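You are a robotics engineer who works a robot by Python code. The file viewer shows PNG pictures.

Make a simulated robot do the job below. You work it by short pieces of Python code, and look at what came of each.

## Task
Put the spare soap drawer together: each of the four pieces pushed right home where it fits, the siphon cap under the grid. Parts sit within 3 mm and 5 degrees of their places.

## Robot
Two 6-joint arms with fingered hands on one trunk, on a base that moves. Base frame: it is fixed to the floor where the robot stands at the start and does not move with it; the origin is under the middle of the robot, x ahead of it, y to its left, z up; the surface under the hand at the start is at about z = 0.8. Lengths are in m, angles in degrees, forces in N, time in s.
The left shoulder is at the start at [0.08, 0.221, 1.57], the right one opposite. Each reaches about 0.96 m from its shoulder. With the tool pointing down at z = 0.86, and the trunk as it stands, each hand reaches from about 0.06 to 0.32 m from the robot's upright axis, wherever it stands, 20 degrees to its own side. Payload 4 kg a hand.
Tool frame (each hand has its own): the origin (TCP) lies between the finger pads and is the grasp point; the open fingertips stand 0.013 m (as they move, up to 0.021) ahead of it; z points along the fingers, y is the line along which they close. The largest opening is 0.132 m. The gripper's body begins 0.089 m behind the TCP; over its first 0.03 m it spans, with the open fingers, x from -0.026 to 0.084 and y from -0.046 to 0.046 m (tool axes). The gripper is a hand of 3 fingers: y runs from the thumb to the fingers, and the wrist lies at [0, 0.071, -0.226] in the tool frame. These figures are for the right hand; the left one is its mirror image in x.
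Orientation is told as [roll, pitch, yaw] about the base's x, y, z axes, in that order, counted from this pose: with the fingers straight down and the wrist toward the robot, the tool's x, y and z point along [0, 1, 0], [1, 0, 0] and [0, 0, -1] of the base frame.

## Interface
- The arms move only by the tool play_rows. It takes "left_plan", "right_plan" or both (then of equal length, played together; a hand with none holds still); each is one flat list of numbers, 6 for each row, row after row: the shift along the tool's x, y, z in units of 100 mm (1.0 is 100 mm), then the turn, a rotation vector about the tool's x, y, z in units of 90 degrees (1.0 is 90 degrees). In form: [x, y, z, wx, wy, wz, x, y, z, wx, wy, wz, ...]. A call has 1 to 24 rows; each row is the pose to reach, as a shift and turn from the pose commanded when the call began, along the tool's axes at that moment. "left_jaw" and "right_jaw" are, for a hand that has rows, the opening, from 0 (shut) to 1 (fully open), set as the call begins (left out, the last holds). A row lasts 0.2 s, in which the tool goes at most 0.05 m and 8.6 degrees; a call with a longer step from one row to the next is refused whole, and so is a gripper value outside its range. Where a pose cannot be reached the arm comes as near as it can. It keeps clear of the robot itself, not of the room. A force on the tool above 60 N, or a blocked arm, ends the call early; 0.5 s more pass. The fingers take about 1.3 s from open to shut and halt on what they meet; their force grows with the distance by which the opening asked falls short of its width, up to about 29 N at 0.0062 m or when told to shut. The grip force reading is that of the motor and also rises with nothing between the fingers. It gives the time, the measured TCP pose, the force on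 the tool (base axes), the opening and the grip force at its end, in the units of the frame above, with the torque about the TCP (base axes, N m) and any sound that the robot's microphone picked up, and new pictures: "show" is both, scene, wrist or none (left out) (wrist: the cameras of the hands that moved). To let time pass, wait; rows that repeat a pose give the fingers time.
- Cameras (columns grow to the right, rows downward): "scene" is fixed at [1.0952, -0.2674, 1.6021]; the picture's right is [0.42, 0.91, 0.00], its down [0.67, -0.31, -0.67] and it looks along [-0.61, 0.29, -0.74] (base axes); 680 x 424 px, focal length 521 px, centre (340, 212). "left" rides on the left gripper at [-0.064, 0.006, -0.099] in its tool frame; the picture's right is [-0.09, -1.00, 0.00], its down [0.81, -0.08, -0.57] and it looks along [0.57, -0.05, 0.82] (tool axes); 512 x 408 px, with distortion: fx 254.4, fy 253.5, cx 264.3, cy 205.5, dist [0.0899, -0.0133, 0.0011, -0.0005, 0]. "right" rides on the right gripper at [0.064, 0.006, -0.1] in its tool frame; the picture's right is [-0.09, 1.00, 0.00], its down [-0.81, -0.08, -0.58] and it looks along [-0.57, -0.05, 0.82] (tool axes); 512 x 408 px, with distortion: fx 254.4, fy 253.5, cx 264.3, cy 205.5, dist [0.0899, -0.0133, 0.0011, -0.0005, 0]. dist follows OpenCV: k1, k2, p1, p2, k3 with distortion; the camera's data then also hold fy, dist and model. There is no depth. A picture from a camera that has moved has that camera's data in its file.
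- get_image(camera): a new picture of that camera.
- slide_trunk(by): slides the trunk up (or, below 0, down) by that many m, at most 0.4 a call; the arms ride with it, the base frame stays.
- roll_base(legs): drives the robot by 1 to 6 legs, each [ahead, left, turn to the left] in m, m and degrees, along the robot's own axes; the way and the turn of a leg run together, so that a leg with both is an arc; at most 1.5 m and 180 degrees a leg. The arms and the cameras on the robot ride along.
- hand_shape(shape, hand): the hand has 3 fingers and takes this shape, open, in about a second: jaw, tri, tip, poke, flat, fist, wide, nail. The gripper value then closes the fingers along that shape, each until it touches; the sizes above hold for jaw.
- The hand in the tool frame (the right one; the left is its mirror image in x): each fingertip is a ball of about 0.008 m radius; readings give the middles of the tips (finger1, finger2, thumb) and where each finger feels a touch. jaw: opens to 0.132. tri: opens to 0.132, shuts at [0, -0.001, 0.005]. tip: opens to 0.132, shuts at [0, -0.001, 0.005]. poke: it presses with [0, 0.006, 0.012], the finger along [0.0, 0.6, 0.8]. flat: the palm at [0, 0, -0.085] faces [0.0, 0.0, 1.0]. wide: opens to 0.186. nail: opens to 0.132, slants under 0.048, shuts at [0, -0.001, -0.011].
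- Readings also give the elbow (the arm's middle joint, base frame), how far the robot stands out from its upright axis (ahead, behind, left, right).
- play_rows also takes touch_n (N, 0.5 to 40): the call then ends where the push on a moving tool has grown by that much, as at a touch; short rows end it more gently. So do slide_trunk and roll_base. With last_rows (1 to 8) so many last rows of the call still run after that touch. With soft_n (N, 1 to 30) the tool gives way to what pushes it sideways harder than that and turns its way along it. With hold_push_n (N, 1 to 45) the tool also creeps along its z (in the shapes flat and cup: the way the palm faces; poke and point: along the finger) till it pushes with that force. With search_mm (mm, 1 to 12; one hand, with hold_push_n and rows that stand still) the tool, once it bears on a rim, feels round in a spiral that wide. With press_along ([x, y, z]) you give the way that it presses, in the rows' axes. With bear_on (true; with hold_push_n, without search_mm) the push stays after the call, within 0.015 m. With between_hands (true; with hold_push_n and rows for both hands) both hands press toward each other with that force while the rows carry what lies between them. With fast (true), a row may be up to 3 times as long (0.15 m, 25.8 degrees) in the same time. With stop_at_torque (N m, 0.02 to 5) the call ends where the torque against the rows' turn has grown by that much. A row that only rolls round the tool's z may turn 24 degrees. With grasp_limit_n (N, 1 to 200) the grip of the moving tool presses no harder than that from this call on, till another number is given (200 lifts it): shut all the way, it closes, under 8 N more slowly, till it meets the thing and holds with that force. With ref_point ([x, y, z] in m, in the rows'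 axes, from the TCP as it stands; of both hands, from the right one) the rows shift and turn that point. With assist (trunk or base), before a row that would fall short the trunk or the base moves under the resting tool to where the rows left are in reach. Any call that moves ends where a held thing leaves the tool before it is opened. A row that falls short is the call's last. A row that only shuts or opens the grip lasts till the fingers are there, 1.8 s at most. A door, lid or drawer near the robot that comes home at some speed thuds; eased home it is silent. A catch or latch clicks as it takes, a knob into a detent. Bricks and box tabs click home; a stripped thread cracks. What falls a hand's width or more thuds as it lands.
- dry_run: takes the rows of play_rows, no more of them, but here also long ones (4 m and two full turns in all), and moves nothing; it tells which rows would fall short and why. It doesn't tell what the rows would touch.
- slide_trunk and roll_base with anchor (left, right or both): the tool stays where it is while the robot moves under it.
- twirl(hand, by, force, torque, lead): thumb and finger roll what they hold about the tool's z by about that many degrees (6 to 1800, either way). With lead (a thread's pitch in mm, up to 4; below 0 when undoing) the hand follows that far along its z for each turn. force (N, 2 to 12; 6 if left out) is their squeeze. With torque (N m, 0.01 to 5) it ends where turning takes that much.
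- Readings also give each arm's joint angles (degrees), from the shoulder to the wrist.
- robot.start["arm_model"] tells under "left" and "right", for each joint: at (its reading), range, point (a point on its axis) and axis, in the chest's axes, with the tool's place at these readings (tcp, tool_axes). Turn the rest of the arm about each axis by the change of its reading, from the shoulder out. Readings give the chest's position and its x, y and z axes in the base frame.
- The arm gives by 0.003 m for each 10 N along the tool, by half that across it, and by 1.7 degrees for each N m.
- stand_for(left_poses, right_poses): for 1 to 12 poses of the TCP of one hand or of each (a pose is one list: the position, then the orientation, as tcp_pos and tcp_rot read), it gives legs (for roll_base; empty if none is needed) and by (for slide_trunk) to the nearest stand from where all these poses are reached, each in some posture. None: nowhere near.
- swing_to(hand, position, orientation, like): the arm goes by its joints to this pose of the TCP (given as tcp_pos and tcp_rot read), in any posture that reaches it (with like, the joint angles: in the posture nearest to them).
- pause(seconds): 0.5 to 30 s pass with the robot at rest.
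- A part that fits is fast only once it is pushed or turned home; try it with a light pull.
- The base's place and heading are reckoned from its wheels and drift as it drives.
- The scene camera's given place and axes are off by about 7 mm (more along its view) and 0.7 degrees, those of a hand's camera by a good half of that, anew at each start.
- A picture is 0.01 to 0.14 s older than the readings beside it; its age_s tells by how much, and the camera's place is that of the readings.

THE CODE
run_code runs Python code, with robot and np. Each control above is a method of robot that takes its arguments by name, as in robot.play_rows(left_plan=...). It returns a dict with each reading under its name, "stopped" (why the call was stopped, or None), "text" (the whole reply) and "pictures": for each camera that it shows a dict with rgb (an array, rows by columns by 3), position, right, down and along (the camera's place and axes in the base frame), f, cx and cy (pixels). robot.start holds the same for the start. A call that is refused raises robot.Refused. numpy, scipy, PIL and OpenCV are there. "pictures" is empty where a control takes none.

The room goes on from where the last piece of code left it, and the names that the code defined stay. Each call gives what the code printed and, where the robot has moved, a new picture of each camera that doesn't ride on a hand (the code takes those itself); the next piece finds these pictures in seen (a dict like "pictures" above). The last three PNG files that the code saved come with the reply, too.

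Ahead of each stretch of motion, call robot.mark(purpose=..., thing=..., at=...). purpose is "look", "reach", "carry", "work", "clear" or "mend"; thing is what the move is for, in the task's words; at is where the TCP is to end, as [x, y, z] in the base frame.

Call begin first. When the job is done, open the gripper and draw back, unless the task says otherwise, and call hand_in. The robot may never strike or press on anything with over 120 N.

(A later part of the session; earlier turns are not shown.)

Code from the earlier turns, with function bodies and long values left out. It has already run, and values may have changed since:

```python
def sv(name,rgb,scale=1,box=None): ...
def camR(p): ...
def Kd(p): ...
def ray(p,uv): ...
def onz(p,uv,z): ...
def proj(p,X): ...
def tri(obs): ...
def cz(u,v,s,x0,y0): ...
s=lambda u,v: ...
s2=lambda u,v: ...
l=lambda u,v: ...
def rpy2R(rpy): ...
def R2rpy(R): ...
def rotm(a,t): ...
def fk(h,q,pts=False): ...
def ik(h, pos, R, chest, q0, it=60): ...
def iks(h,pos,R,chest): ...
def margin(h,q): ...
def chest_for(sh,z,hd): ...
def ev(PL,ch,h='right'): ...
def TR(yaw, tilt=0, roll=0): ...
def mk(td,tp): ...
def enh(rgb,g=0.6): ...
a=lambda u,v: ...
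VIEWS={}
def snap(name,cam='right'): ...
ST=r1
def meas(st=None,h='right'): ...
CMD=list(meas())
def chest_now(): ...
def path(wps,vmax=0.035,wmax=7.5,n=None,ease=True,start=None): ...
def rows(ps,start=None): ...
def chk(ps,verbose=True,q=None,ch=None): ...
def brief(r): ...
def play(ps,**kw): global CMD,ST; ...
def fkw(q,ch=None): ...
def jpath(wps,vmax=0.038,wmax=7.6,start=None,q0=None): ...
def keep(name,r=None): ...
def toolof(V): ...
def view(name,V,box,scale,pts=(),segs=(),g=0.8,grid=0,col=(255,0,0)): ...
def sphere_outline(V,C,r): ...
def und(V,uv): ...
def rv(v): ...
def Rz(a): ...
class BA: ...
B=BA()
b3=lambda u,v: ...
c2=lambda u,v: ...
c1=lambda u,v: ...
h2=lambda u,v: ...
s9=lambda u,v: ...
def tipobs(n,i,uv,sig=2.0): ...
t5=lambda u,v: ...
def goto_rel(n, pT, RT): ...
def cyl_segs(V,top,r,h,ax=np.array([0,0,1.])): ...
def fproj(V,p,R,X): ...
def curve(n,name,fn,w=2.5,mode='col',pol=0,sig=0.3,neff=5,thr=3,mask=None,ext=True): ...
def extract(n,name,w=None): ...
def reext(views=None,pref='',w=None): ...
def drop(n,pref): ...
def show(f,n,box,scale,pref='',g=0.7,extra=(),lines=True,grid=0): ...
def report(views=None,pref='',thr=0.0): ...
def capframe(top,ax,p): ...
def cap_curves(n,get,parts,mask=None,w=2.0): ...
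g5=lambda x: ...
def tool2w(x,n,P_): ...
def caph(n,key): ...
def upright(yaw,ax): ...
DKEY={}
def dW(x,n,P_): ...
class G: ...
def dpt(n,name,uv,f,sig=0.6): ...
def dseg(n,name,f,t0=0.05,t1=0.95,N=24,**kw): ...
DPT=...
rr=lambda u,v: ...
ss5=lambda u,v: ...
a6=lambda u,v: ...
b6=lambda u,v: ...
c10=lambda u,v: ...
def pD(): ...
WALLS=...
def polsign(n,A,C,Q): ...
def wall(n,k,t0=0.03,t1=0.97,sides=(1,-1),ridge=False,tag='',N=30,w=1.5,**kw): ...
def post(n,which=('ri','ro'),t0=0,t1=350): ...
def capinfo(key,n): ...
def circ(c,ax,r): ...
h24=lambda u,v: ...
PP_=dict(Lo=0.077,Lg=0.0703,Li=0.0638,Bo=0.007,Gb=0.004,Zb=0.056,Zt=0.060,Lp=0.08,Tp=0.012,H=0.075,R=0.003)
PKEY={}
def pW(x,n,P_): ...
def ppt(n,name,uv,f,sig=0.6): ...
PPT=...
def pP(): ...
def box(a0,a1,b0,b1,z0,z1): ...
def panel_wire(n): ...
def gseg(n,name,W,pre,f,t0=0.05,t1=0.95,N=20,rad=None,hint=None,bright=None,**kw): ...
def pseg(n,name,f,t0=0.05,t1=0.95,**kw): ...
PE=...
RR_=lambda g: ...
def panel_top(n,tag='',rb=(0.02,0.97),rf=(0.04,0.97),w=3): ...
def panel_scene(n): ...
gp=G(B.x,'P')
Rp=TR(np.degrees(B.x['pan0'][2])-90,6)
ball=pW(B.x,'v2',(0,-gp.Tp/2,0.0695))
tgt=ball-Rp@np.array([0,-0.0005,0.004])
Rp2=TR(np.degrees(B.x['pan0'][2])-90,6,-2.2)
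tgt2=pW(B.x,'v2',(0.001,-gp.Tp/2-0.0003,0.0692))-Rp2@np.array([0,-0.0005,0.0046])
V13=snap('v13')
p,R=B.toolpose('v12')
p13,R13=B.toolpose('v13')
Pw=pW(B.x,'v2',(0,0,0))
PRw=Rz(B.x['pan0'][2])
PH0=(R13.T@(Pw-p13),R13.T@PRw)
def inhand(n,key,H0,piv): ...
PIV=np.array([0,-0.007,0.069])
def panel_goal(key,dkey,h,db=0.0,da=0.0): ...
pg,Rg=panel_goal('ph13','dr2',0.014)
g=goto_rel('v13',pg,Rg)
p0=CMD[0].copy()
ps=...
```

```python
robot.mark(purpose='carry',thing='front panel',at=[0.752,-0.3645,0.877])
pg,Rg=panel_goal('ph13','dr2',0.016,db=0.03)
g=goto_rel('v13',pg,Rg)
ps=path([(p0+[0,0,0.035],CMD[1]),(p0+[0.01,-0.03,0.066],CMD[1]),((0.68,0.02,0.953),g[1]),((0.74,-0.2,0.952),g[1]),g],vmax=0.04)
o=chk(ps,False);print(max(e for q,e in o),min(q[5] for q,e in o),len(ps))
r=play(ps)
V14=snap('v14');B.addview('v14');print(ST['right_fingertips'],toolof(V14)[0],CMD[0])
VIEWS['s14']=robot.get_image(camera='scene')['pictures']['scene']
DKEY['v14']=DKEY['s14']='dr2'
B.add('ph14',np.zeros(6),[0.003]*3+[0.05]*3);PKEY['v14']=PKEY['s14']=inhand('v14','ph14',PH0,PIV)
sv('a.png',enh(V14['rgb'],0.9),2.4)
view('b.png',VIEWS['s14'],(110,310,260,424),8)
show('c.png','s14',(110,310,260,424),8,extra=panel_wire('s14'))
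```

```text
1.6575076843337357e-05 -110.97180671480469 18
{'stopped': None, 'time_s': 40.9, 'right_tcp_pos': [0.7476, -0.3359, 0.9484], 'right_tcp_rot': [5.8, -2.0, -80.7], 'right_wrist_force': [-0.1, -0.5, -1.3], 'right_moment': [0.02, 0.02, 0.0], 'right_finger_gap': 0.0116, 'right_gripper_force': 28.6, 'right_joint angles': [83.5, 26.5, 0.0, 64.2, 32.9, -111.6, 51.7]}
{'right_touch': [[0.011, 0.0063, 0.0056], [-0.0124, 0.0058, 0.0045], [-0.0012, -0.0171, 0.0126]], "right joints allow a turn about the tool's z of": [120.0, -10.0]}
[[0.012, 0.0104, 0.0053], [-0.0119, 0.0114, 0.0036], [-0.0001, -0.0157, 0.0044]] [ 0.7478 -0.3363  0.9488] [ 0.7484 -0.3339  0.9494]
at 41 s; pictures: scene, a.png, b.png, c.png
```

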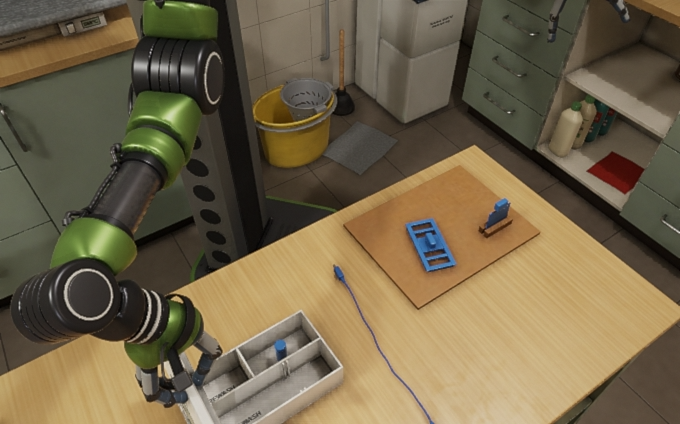

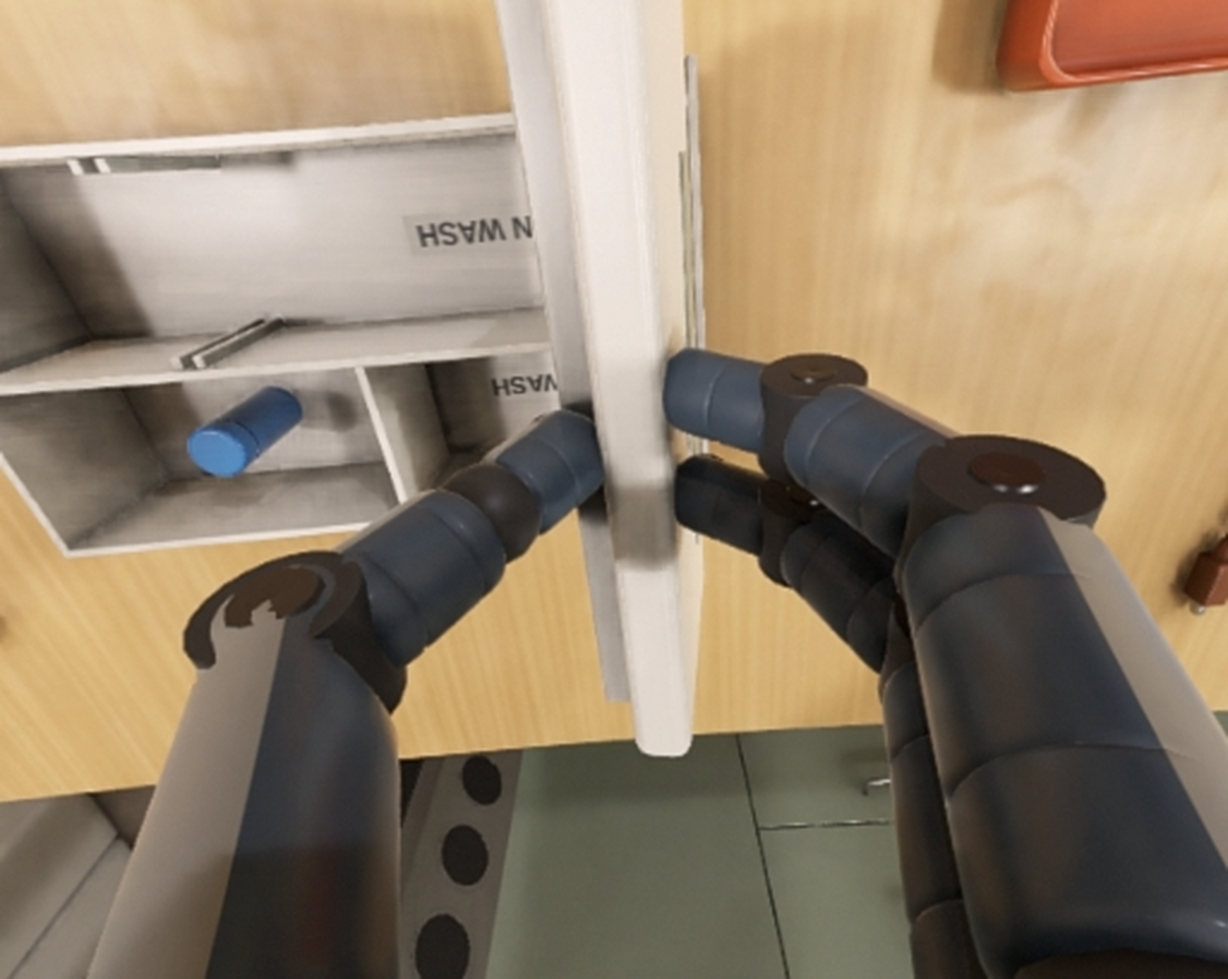

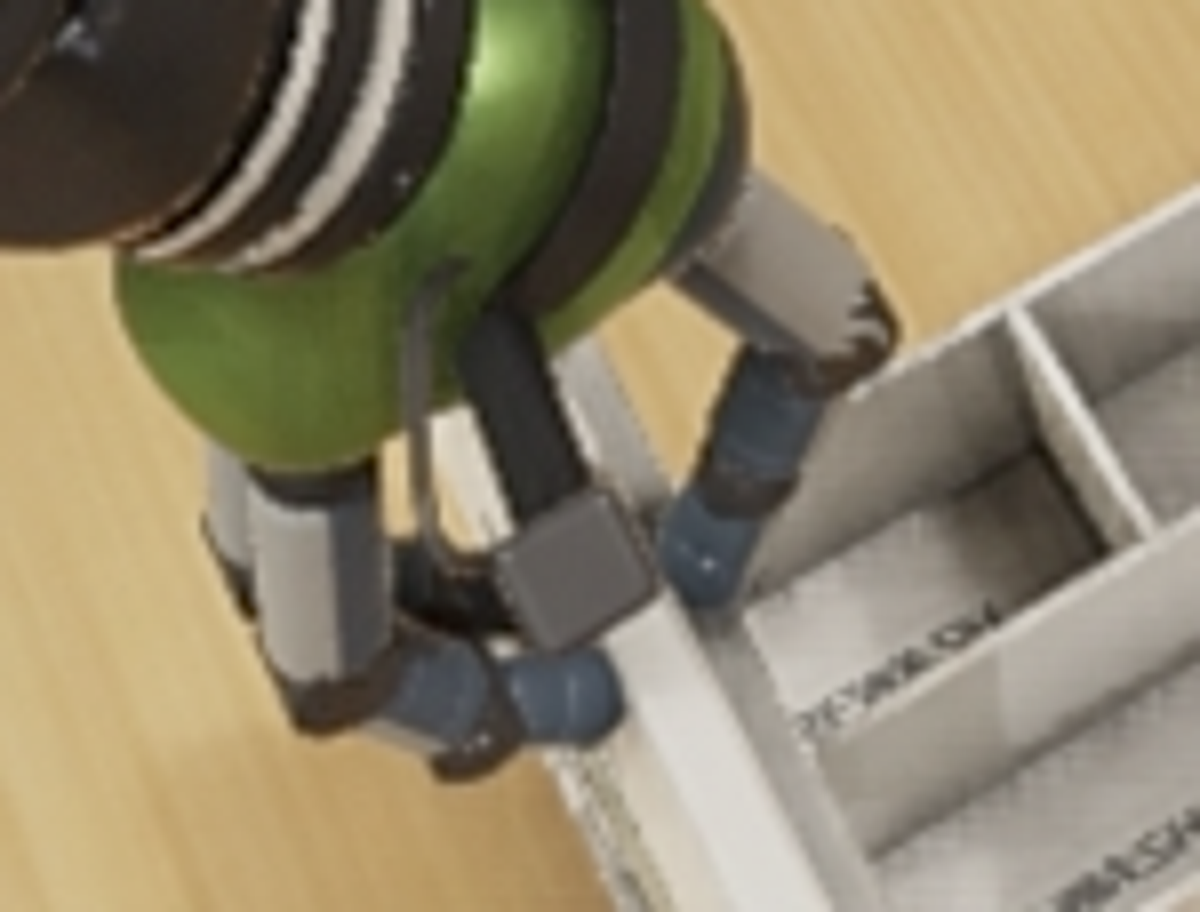

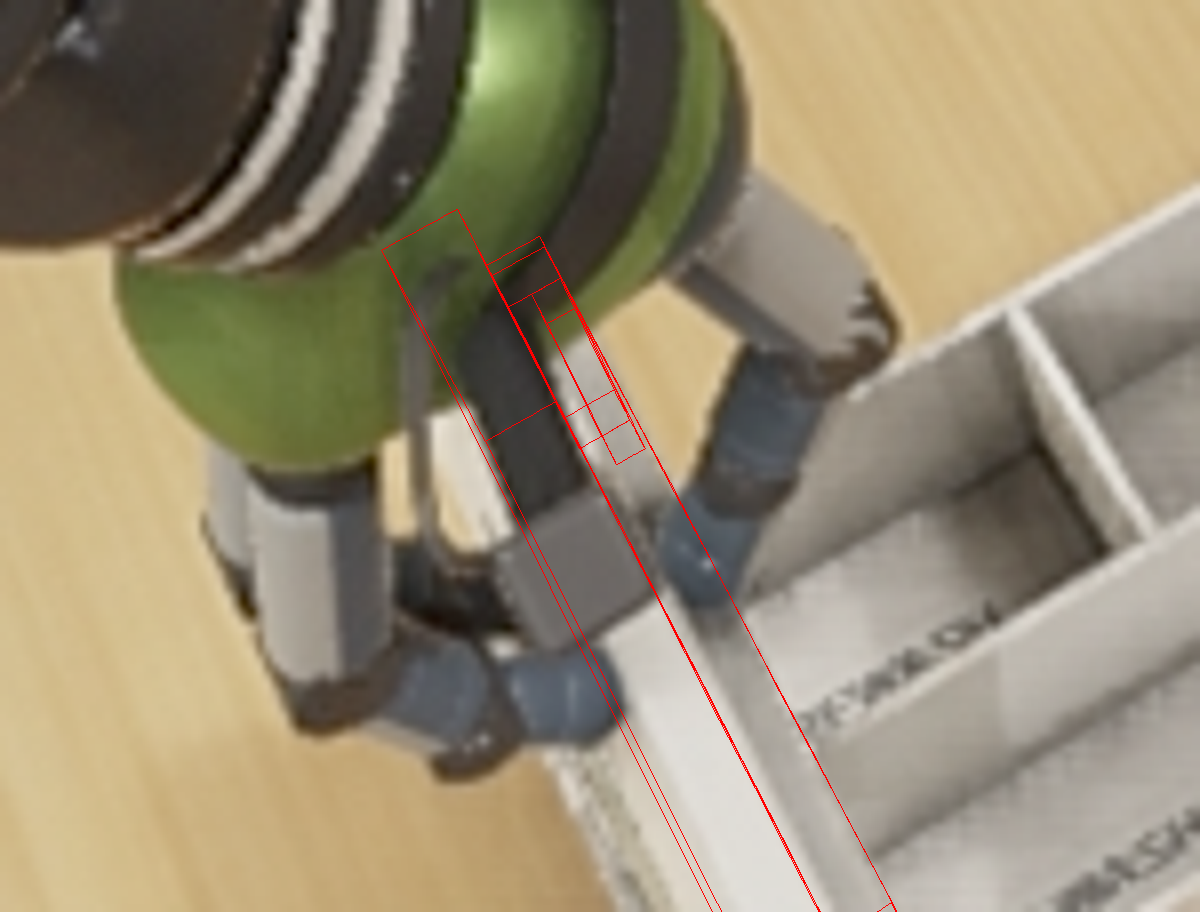

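```python
for k,uv in dict(backL=(68,552),crossM=(357,358),rib3=(73,166),rib4=(101,165),flR=(692,57)).items(): dpt('v14',k,h24(*uv),DPT[k],1.0)
B.solve(['d_v14'])
wall('v14','F',0.15,0.68,w=2);wall('v14','M',0.03,0.75,w=2);wall('v14','N',0.03,0.42,w=2);wall('v14','B',0.04,0.28,w=2);wall('v14','C',0.3,0.9,w=2);wall('v14','Fl',0.55,0.97,sides=(-1,),w=2)
for _ in range(2): B.solve(['d_v14','dr2']);reext(['v14'],w=1.3)
B.x['ph14']=np.array([0,0.0015,0,-0.19,0,0])
view('a.png',V14,(195,0,315,170),7,g=1.6,grid=10)
view('b.png',V14,(225,170,315,330),7,g=1.6,grid=10)
show('c.png','v14',(0,0,330,330),3.6,extra=panel_wire('v14'),g=1.2)
print(B.x['d_v14'],B.x['dr2'])
```

```text
rms 0.855736634174296 it 4
rms 0.3221667291617936 it 3
rms 0.3186289962280729 it 3
[ 0.0002  0.0013  0.0006  0.0001 -0.0013  0.0003] [ 0.7136 -0.1294  0.1611]
at 41 s; pictures: a.png, b.png, c.png
```

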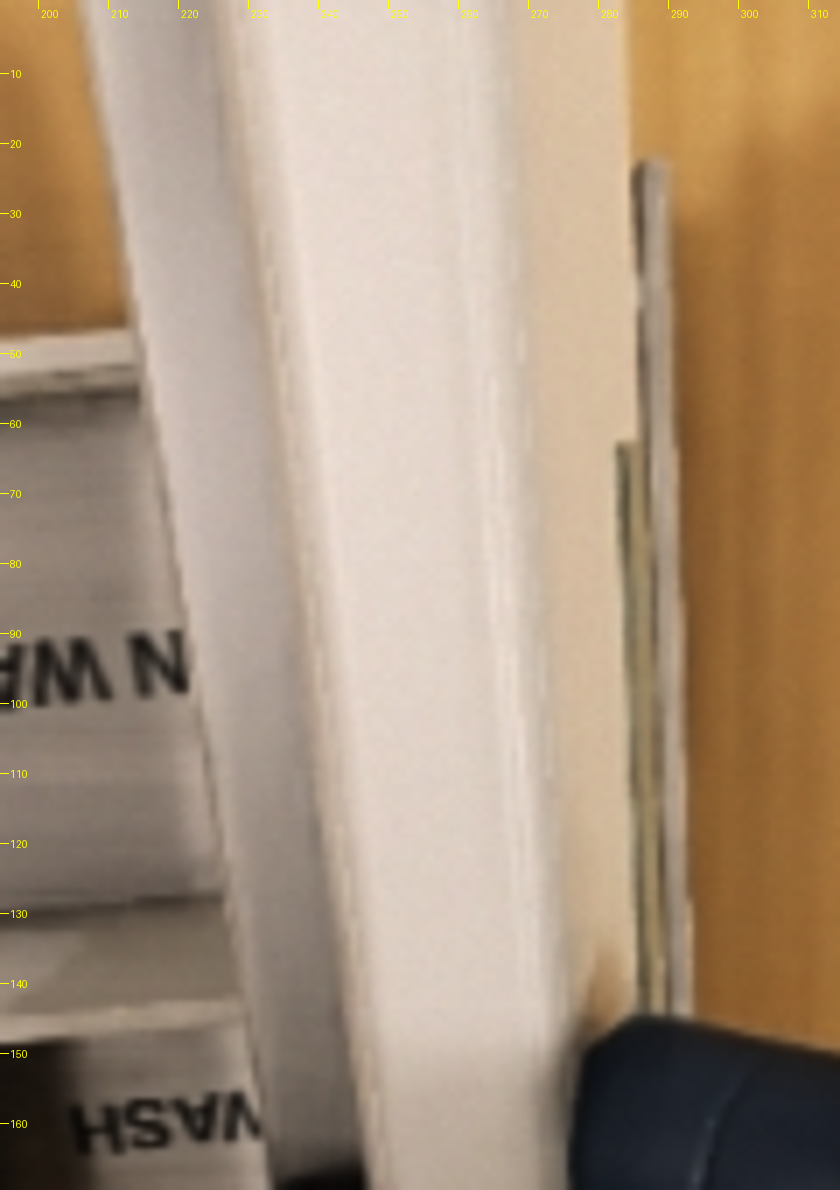

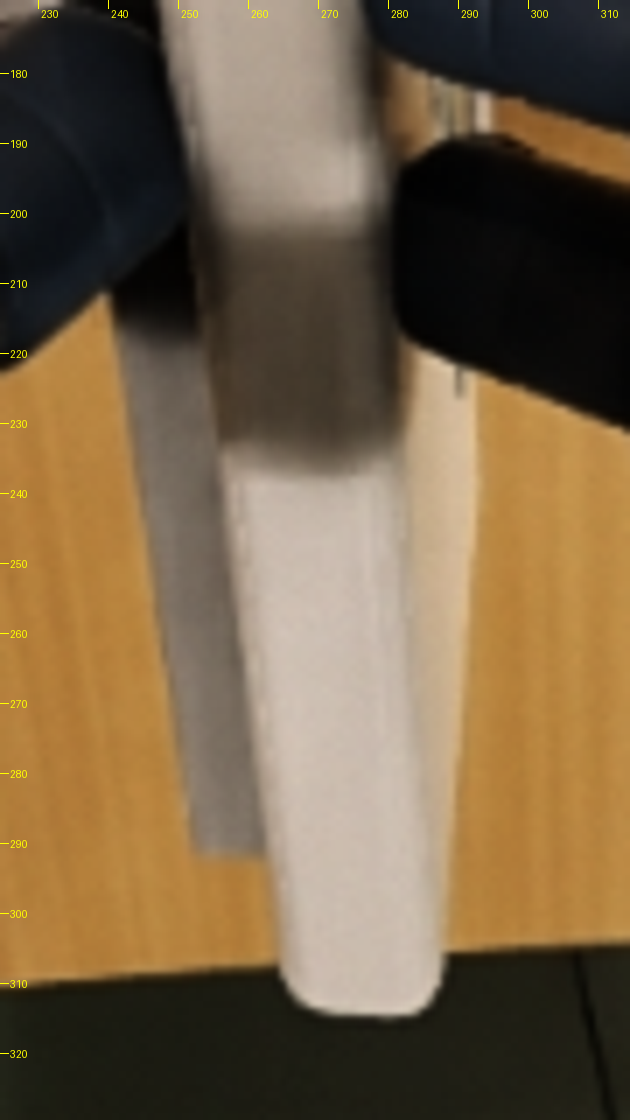

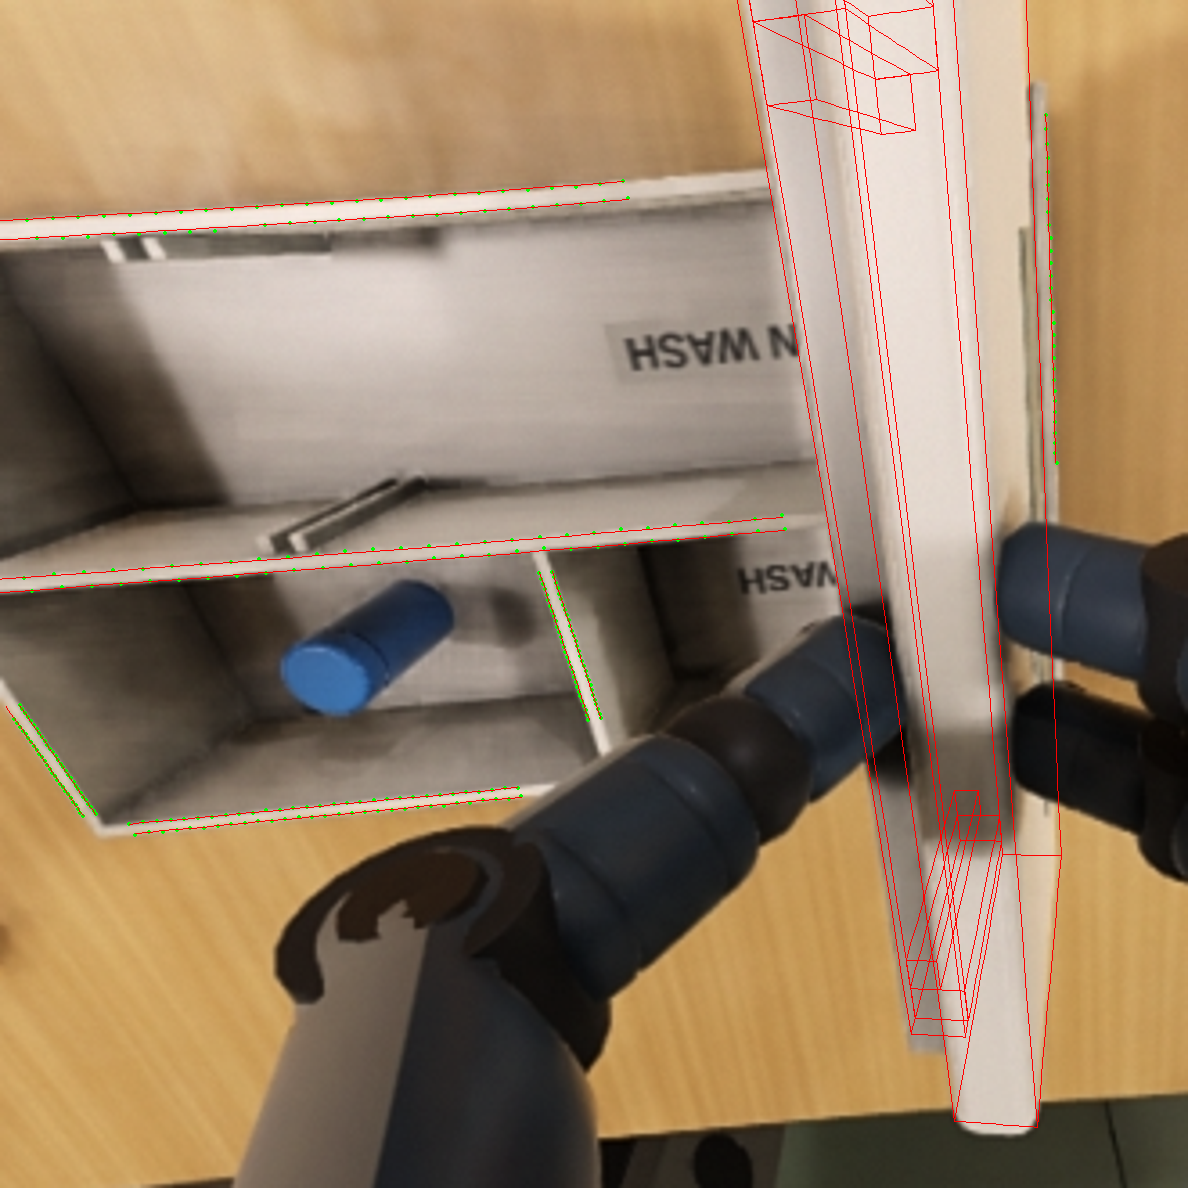

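```python
for k,v in dict(Sl=0.055,Sz0=0.008,Sz1=0.022,Sp=0.0005).items(): B.add('P'+k,v,0.005 if k!='Sp' else 0.0004);PP_[k]=v
PPT.update(sLt=lambda g:(-g.Sl,-g.Tp-g.Sp,g.Sz1),sLb=lambda g:(-g.Sl,-g.Tp-g.Sp,g.Sz0),sRt=lambda g:(g.Sl,-g.Tp-g.Sp,g.Sz1),sRb=lambda g:(g.Sl,-g.Tp-g.Sp,g.Sz0))
s11_=lambda u,v:cz(u,v,11,415,170)
for k,uv in dict(sLt=(257,410),sLb=(243,470),sRt=(632,750),sRb=(613,818)).items(): ppt('s1',k,s11_(*uv),PPT[k],0.4)
B.solve(['PSl','PSz0','PSz1']);pP()
B.x['ph14']=np.array([-0.002,0.0012,0.0005,-0.2,0,0]);B.pr['ph14']=(np.array([0,0,0,-0.2,0,0.]),np.array([0.003]*3+[0.1,0.05,0.05]))
def panel_held(n,w=3,strip=True):
    pseg(n,'barbt',PE['barbt'],0.02,0.4,N=20,mode='b',w=w,neff=4);pseg(n,'barbt2',PE['barbt'],0.8,0.9,N=10,mode='b',bright=(0,-1,0),w=w,neff=4)
    pseg(n,'barL',PE['barL'],0.3,0.85,N=6,neff=2,mode='b',bright=(1,0,0),w=w);pseg(n,'endL',PE['endL'],0.3,0.7,N=6,neff=2,rad=RR_,hint=(-1,0,1),mode='b',bright=(1,0,0),w=w)
    pseg(n,'topB',PE['topB'],0.03,0.09,N=6,neff=2,rad=RR_,hint=(0,1,0),mode='b',bright=(0,-1,0),w=w)
    pseg(n,'vFL',PE['vFL'],0.08,0.9,N=20,rad=RR_,hint=(0,-1,0),mode='b',bright=(0,1,0),w=w)
    pseg(n,'botF',PE['botF'],0.9,0.98,N=10,neff=3,rad=RR_,hint=(0,-1,0),mode='b',bright=(0,1,0),w=w)
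    if strip: pseg(n,'strip',lambda g:((-g.Sl,-g.Tp,g.Sz1),(g.Sl,-g.Tp,g.Sz1)),0.55,0.97,N=20,mode='lum',bright=(0,1,0),w=w,sig=0.5)
ppt('v14','sRt',(283,62.6),PPT['sRt'],0.5);ppt('v14','sLt',(290,226),PPT['sLt'],0.8)
B.solve(['ph14']);print(B.x['ph14'])
panel_held('v14')
for _ in range(3): B.solve(['ph14']);reext(['v14'],'p_',w=1.5)
print(B.x['ph14'],B.sd['ph14']);report(['v14'],'p_');print(B.r[('v14','pp_sRt')],B.r[('v14','pp_sLt')])
show('a.png','v14',(195,0,315,170),7,g=1.3)
show('b.png','v14',(225,170,315,330),7,g=1.3)
pg,Rg=panel_goal('ph14','dr2',0.008);print(pg,R2rpy(Rg))
q_now=np.array(ST['right_joint angles'])
for dz in [0,-0.02,-0.04,-0.06,-0.08,-0.1]:
    ch=list(chest_now());ch[2]+=dz;o=[]
    for h in [0.012,-0.02,-0.058,-0.064]:
        pp,RR=panel_goal('ph14','dr2',h);q,e=ik('right',pp,RR,ch,q_now);o.append((q[[0,3,5]].round(0).tolist(),round(e*1000)))
    print(dz,o)
```

```text
rms 0.6193485301964714 it 6
{'Lo': 77.6, 'Lg': 70.2, 'Li': 63.3, 'Bo': 10.1, 'Gb': 4.5, 'Zb': 56.4, 'Zt': 60.3, 'Lp': 81.6, 'Tp': 14.0, 'H': 74.8, 'R': 3.5, 'Lb': 78.0, 'Sl': 49.3, 'Sz0': 8.6, 'Sz1': 26.2, 'Sp': 0.5} [0.5817 0.2304 0.1542] 8.834023884942491
rms 0.16051042110454164 it 4
[ 0.0009  0.0015  0.0023 -0.1705  0.0236 -0.0065]
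rms 1.1001504991624569 it 7
rms 1.050762506099334 it 7
rms 1.0504673549930355 it 7
[ 0.0007  0.0008  0.0022 -0.1656  0.0246 -0.0076] [0.0004 0.0001 0.0004 0.0029 0.0062 0.0011]
v14/p_barbt n20 -0.94±1.06 | v14/p_barbt2 n10 -0.13±0.53 | v14/p_barL n6 -0.24±0.63 | v14/p_endL n6 0.29±0.13 | v14/p_topB n6 -0.13±0.19 | v14/p_vFL n20 -0.08±0.29 | v14/p_botF n8 -0.12±0.08 | v14/p_strip n18 0.35±0.12
[1.9033 0.893 ] [ 0.7231 -0.1726]
[ 0.7516 -0.366   0.9391] [  7.3241   6.9539 -80.3353]
0 [([88.0, 44.0, -111.0], 0), ([88.0, 31.0, -103.0], 0), ([88.0, 24.0, -97.0], 13), ([88.0, 25.0, -98.0], 19)]
-0.02 [([88.0, 49.0, -114.0], 0), ([88.0, 40.0, -108.0], 0), ([88.0, 12.0, -94.0], 1), ([88.0, 7.0, -92.0], 4)]
-0.04 [([88.0, 54.0, -115.0], 15), ([88.0, 46.0, -112.0], 0), ([88.0, 32.0, -104.0], 0), ([88.0, 28.0, -102.0], 0)]
-0.06 [([88.0, 58.0, -115.0], 34), ([88.0, 51.0, -115.0], 3), ([88.0, 40.0, -109.0], 0), ([88.0, 38.0, -107.0], 0)]
-0.08 [([88.0, 62.0, -115.0], 51), ([88.0, 56.0, -115.0], 22), ([88.0, 47.0, -112.0], 0), ([88.0, 45.0, -111.0], 0)]
-0.1 [([88.0, 65.0, -115.0], 68), ([88.0, 60.0, -115.0], 41), ([88.0, 52.0, -115.0], 5), ([88.0, 50.0, -115.0], 0)]
at 41 s; pictures: a.png, b.png
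```

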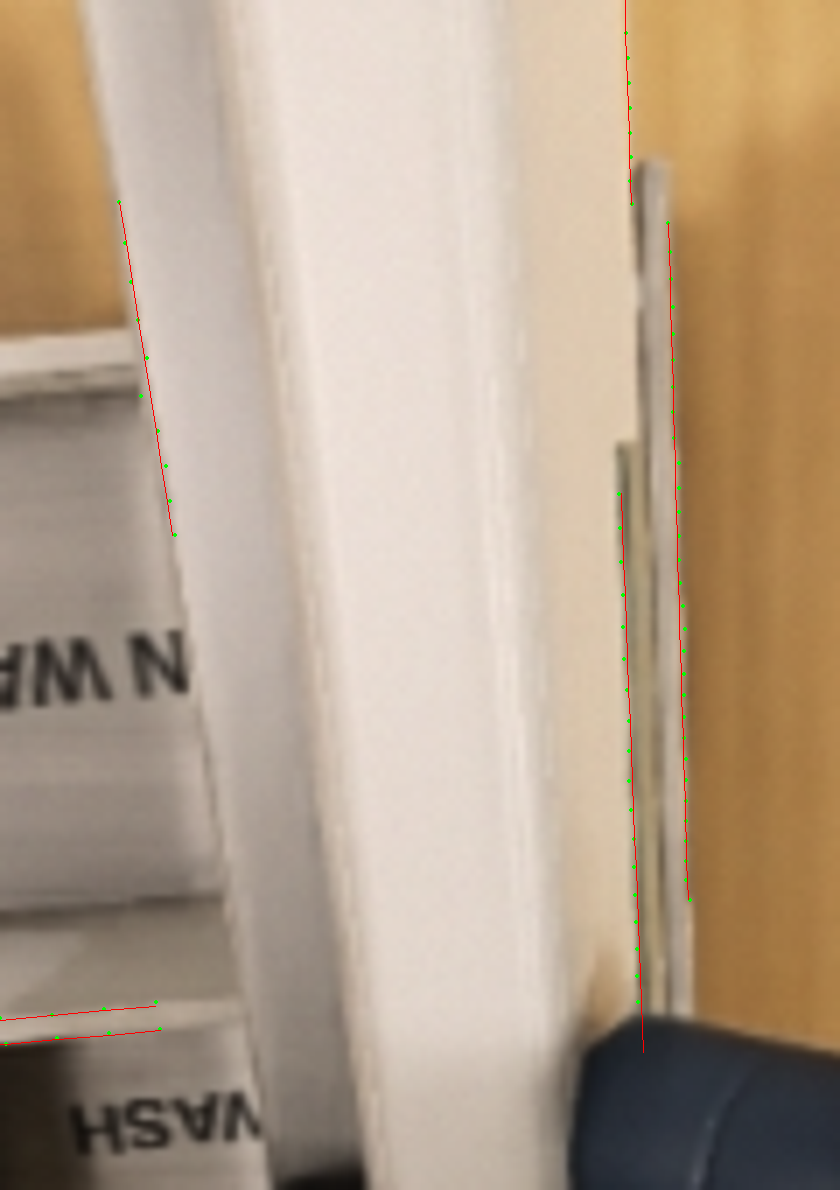

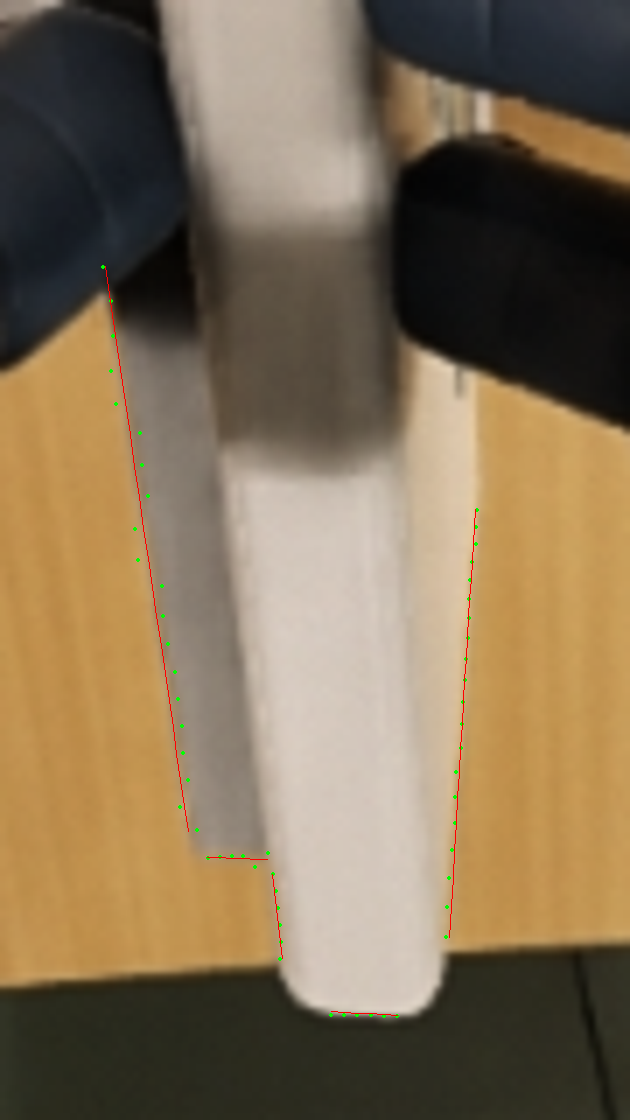

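```python
def panel_held(n,w=3,strip=True,botf=(0.9,0.98),bar2=(0.82,0.95)):
    pseg(n,'barbt',PE['barbt'],0.02,0.36,N=20,mode='r',bright=(0,1,0),w=w,neff=4)
    if bar2: pseg(n,'barbt2',PE['barbt'],*bar2,N=12,mode='b',bright=(0,-1,0),w=w,neff=3)
    pseg(n,'barL',PE['barL'],0.35,0.85,N=6,neff=2,mode='r',bright=(-1,0,0),w=w);pseg(n,'endL',PE['endL'],0.3,0.7,N=6,neff=2,rad=RR_,hint=(-1,0,1),mode='lum',bright=(1,0,0),w=w)
    pseg(n,'topB',PE['topB'],0.03,0.09,N=6,neff=2,rad=RR_,hint=(0,1,0),mode='b',bright=(0,-1,0),w=w)
    pseg(n,'vFL',PE['vFL'],0.08,0.9,N=20,rad=RR_,hint=(0,-1,0),mode='b',bright=(0,1,0),w=w)
    pseg(n,'botF',PE['botF'],*botf,N=14,neff=4,rad=RR_,hint=(0,-1,0),mode='b',bright=(0,1,0),w=w)
    if strip: pseg(n,'strip',lambda g:((-g.Sl,-g.Tp,g.Sz1),(g.Sl,-g.Tp,g.Sz1)),0.6,0.97,N=20,mode='lum',bright=(0,1,0),w=w,sig=0.8)
panel_held('v14',w=2,botf=(0.915,0.98),bar2=(0.895,0.97))
for _ in range(3): B.solve(['ph14'],verbose=False);reext(['v14'],'p_',w=1.5)
print(B.x['ph14'],B.sd['ph14']);report(['v14'],'p_');print(B.r[('v14','pp_sRt')],B.r[('v14','pp_sLt')])
B.solve(it=4);pD();pP();print(B.x['ph14'],B.x['mount'],B.x['d_v14'],B.x['dr2'])
pg,Rg=panel_goal('ph14','dr2',0.006);g=goto_rel('v14',pg,Rg);print(pg,R2rpy(Rg))
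ps=path([g],vmax=0.012,wmax=3.5);o=chk(ps);print(robot.dry_run(right_plan=rows(ps))['text'])
```

```text
[ 0.0006  0.001   0.0025 -0.1677  0.0192 -0.0075] [0.0003 0.0001 0.0003 0.0029 0.0059 0.0011]
v14/p_barbt n20 -0.04±0.17 | v14/p_barbt2 n8 -0.20±0.44 | v14/p_barL n6 -0.45±0.61 | v14/p_endL n6 0.28±0.14 | v14/p_topB n6 -0.25±0.19 | v14/p_vFL n20 -0.06±0.25 | v14/p_botF n10 -0.06±0.08 | v14/p_strip n20 0.32±0.12
[1.8673 0.3982] [ 0.7269 -0.2662]
rms 0.473607327124935 it 3
{'zt': np.float64(858.6), 'zf': np.float64(804.4), 'zp': np.float64(841.0), 'zr': np.float64(856.3), 'aN': np.float64(-60.2), 'aF': np.float64(60.3), 'aP': np.float64(-30.1), 'fN': np.float64(-69.0), 'fF': np.float64(69.0), 'bC': np.float64(-119.7), 'bF': np.float64(-229.4), 'bP': np.float64(-58.3), 'bS': np.float64(-68.3), 't': np.float64(2.7), 'tf': np.float64(2.8), 'rt': np.float64(2.6), 'rg': np.float64(4.1), 'rd': np.float64(4.5), 'ro': np.float64(4.8), 'ri': np.float64(3.4), 'zb': np.float64(801.2)} [ 0.7177 -0.1261  0.1451] 8.31219302660046
{'Lo': 77.7, 'Lg': 70.3, 'Li': 63.4, 'Bo': 10.2, 'Gb': 4.5, 'Zb': 56.5, 'Zt': 60.4, 'Lp': 81.8, 'Tp': 13.8, 'H': 75.0, 'R': 3.5, 'Lb': 78.1, 'Sl': 49.6, 'Sz0': 8.3, 'Sz1': 26.4, 'Sp': 0.2} [0.5818 0.23   0.1535] 8.793918436435263
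[ 0.0005  0.0008  0.002  -0.1709  0.0201 -0.0075] [-0.002  -0.0023  0.0005  0.0024 -0.0035  0.0016] [ 0.      0.0005  0.0003  0.0005 -0.0006 -0.0004] [ 0.7133 -0.1296  0.1613]
[ 0.7516 -0.367   0.9365] [  7.0664   7.2635 -80.3395]
[ 0.7489 -0.338   0.9477] [  6.  -1. -81.] [  83.   27.   62.   33. -111.   52.] 
[ 0.7499 -0.3459  0.9446] [  6.   1. -81.] [  85.   30.   57.   34. -111.   50.] 
[ 0.751  -0.3551  0.9409] [  6.   4. -81.] [  86.   33.   50.   35. -111.   47.] 
[ 0.7519 -0.362   0.9382] [  7.   6. -80.] [  87.   36.   44.   36. -110.   45.] 
[ 0.7523 -0.3652  0.9369] [  7.   7. -80.] [  88.   38.   41.   36. -109.   43.] 
every row is in reach
right fingertips at the last pose, as now bent (base frame): [[0.765, -0.375, 0.932], [0.741, -0.378, 0.93], [0.748, -0.35, 0.935]]
at 41 s; pictures: scene
```

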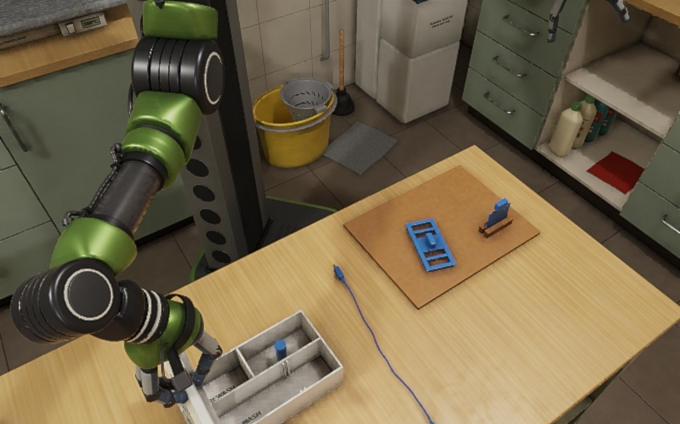

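```python
r=play(ps)
V15=snap('v15');B.addview('v15');print(ST['right_fingertips'],toolof(V15)[0],CMD[0])
VIEWS['s15']=robot.get_image(camera='scene')['pictures']['scene']
DKEY['v15']=DKEY['s15']='dr2'
B.add('ph15',B.x['ph14'],[0.002]*3+[0.05,0.02,0.02]);PKEY['v15']=PKEY['s15']=inhand('v15','ph15',PH0,PIV)
sv('a.png',enh(V15['rgb'],1.1),2.4)
def drawer_wire(n):
    g=G(B.x);E=[]
    for k in ['N','M','F','B','C','Fl']:
        for o in(1,-1):
            A,C=map(np.array,WALLS[k](g,o));E.append(dW(B.x,n,A+np.linspace(0,1,30)[:,None]*(C-A)))
    return E
show('b.png','v15',(0,0,330,330),3.6,extra=panel_wire('v15')+drawer_wire('v15'),g=1.2)
view('c.png',VIEWS['s15'],(100,320,230,424),8)
```

```text
{'stopped': None, 'time_s': 42.5, 'right_tcp_pos': [0.7503, -0.3666, 0.936], 'right_tcp_rot': [7.2, 6.8, -80.2], 'right_wrist_force': [0.1, 0.0, -0.4], 'right_moment': [0.0, 0.0, 0.02], 'right_finger_gap': 0.0116, 'right_gripper_force': 29.1, 'right_joint angles': [88.7, 37.1, 0.0, 42.1, 36.4, -110.1, 42.5]}
{'right_touch': [[0.0114, 0.0058, 0.0049], [-0.0128, 0.0062, 0.0053], [-0.002, -0.0155, 0.013]], "right joints allow a turn about the tool's z of": [120.0, -220.0]}
[[0.012, 0.0104, 0.0053], [-0.0119, 0.0114, 0.0036], [-0.0001, -0.0157, 0.0044]] [ 0.7499 -0.3664  0.9354] [ 0.7523 -0.3652  0.9369]
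at 42 s; pictures: scene, a.png, b.png, c.png
```

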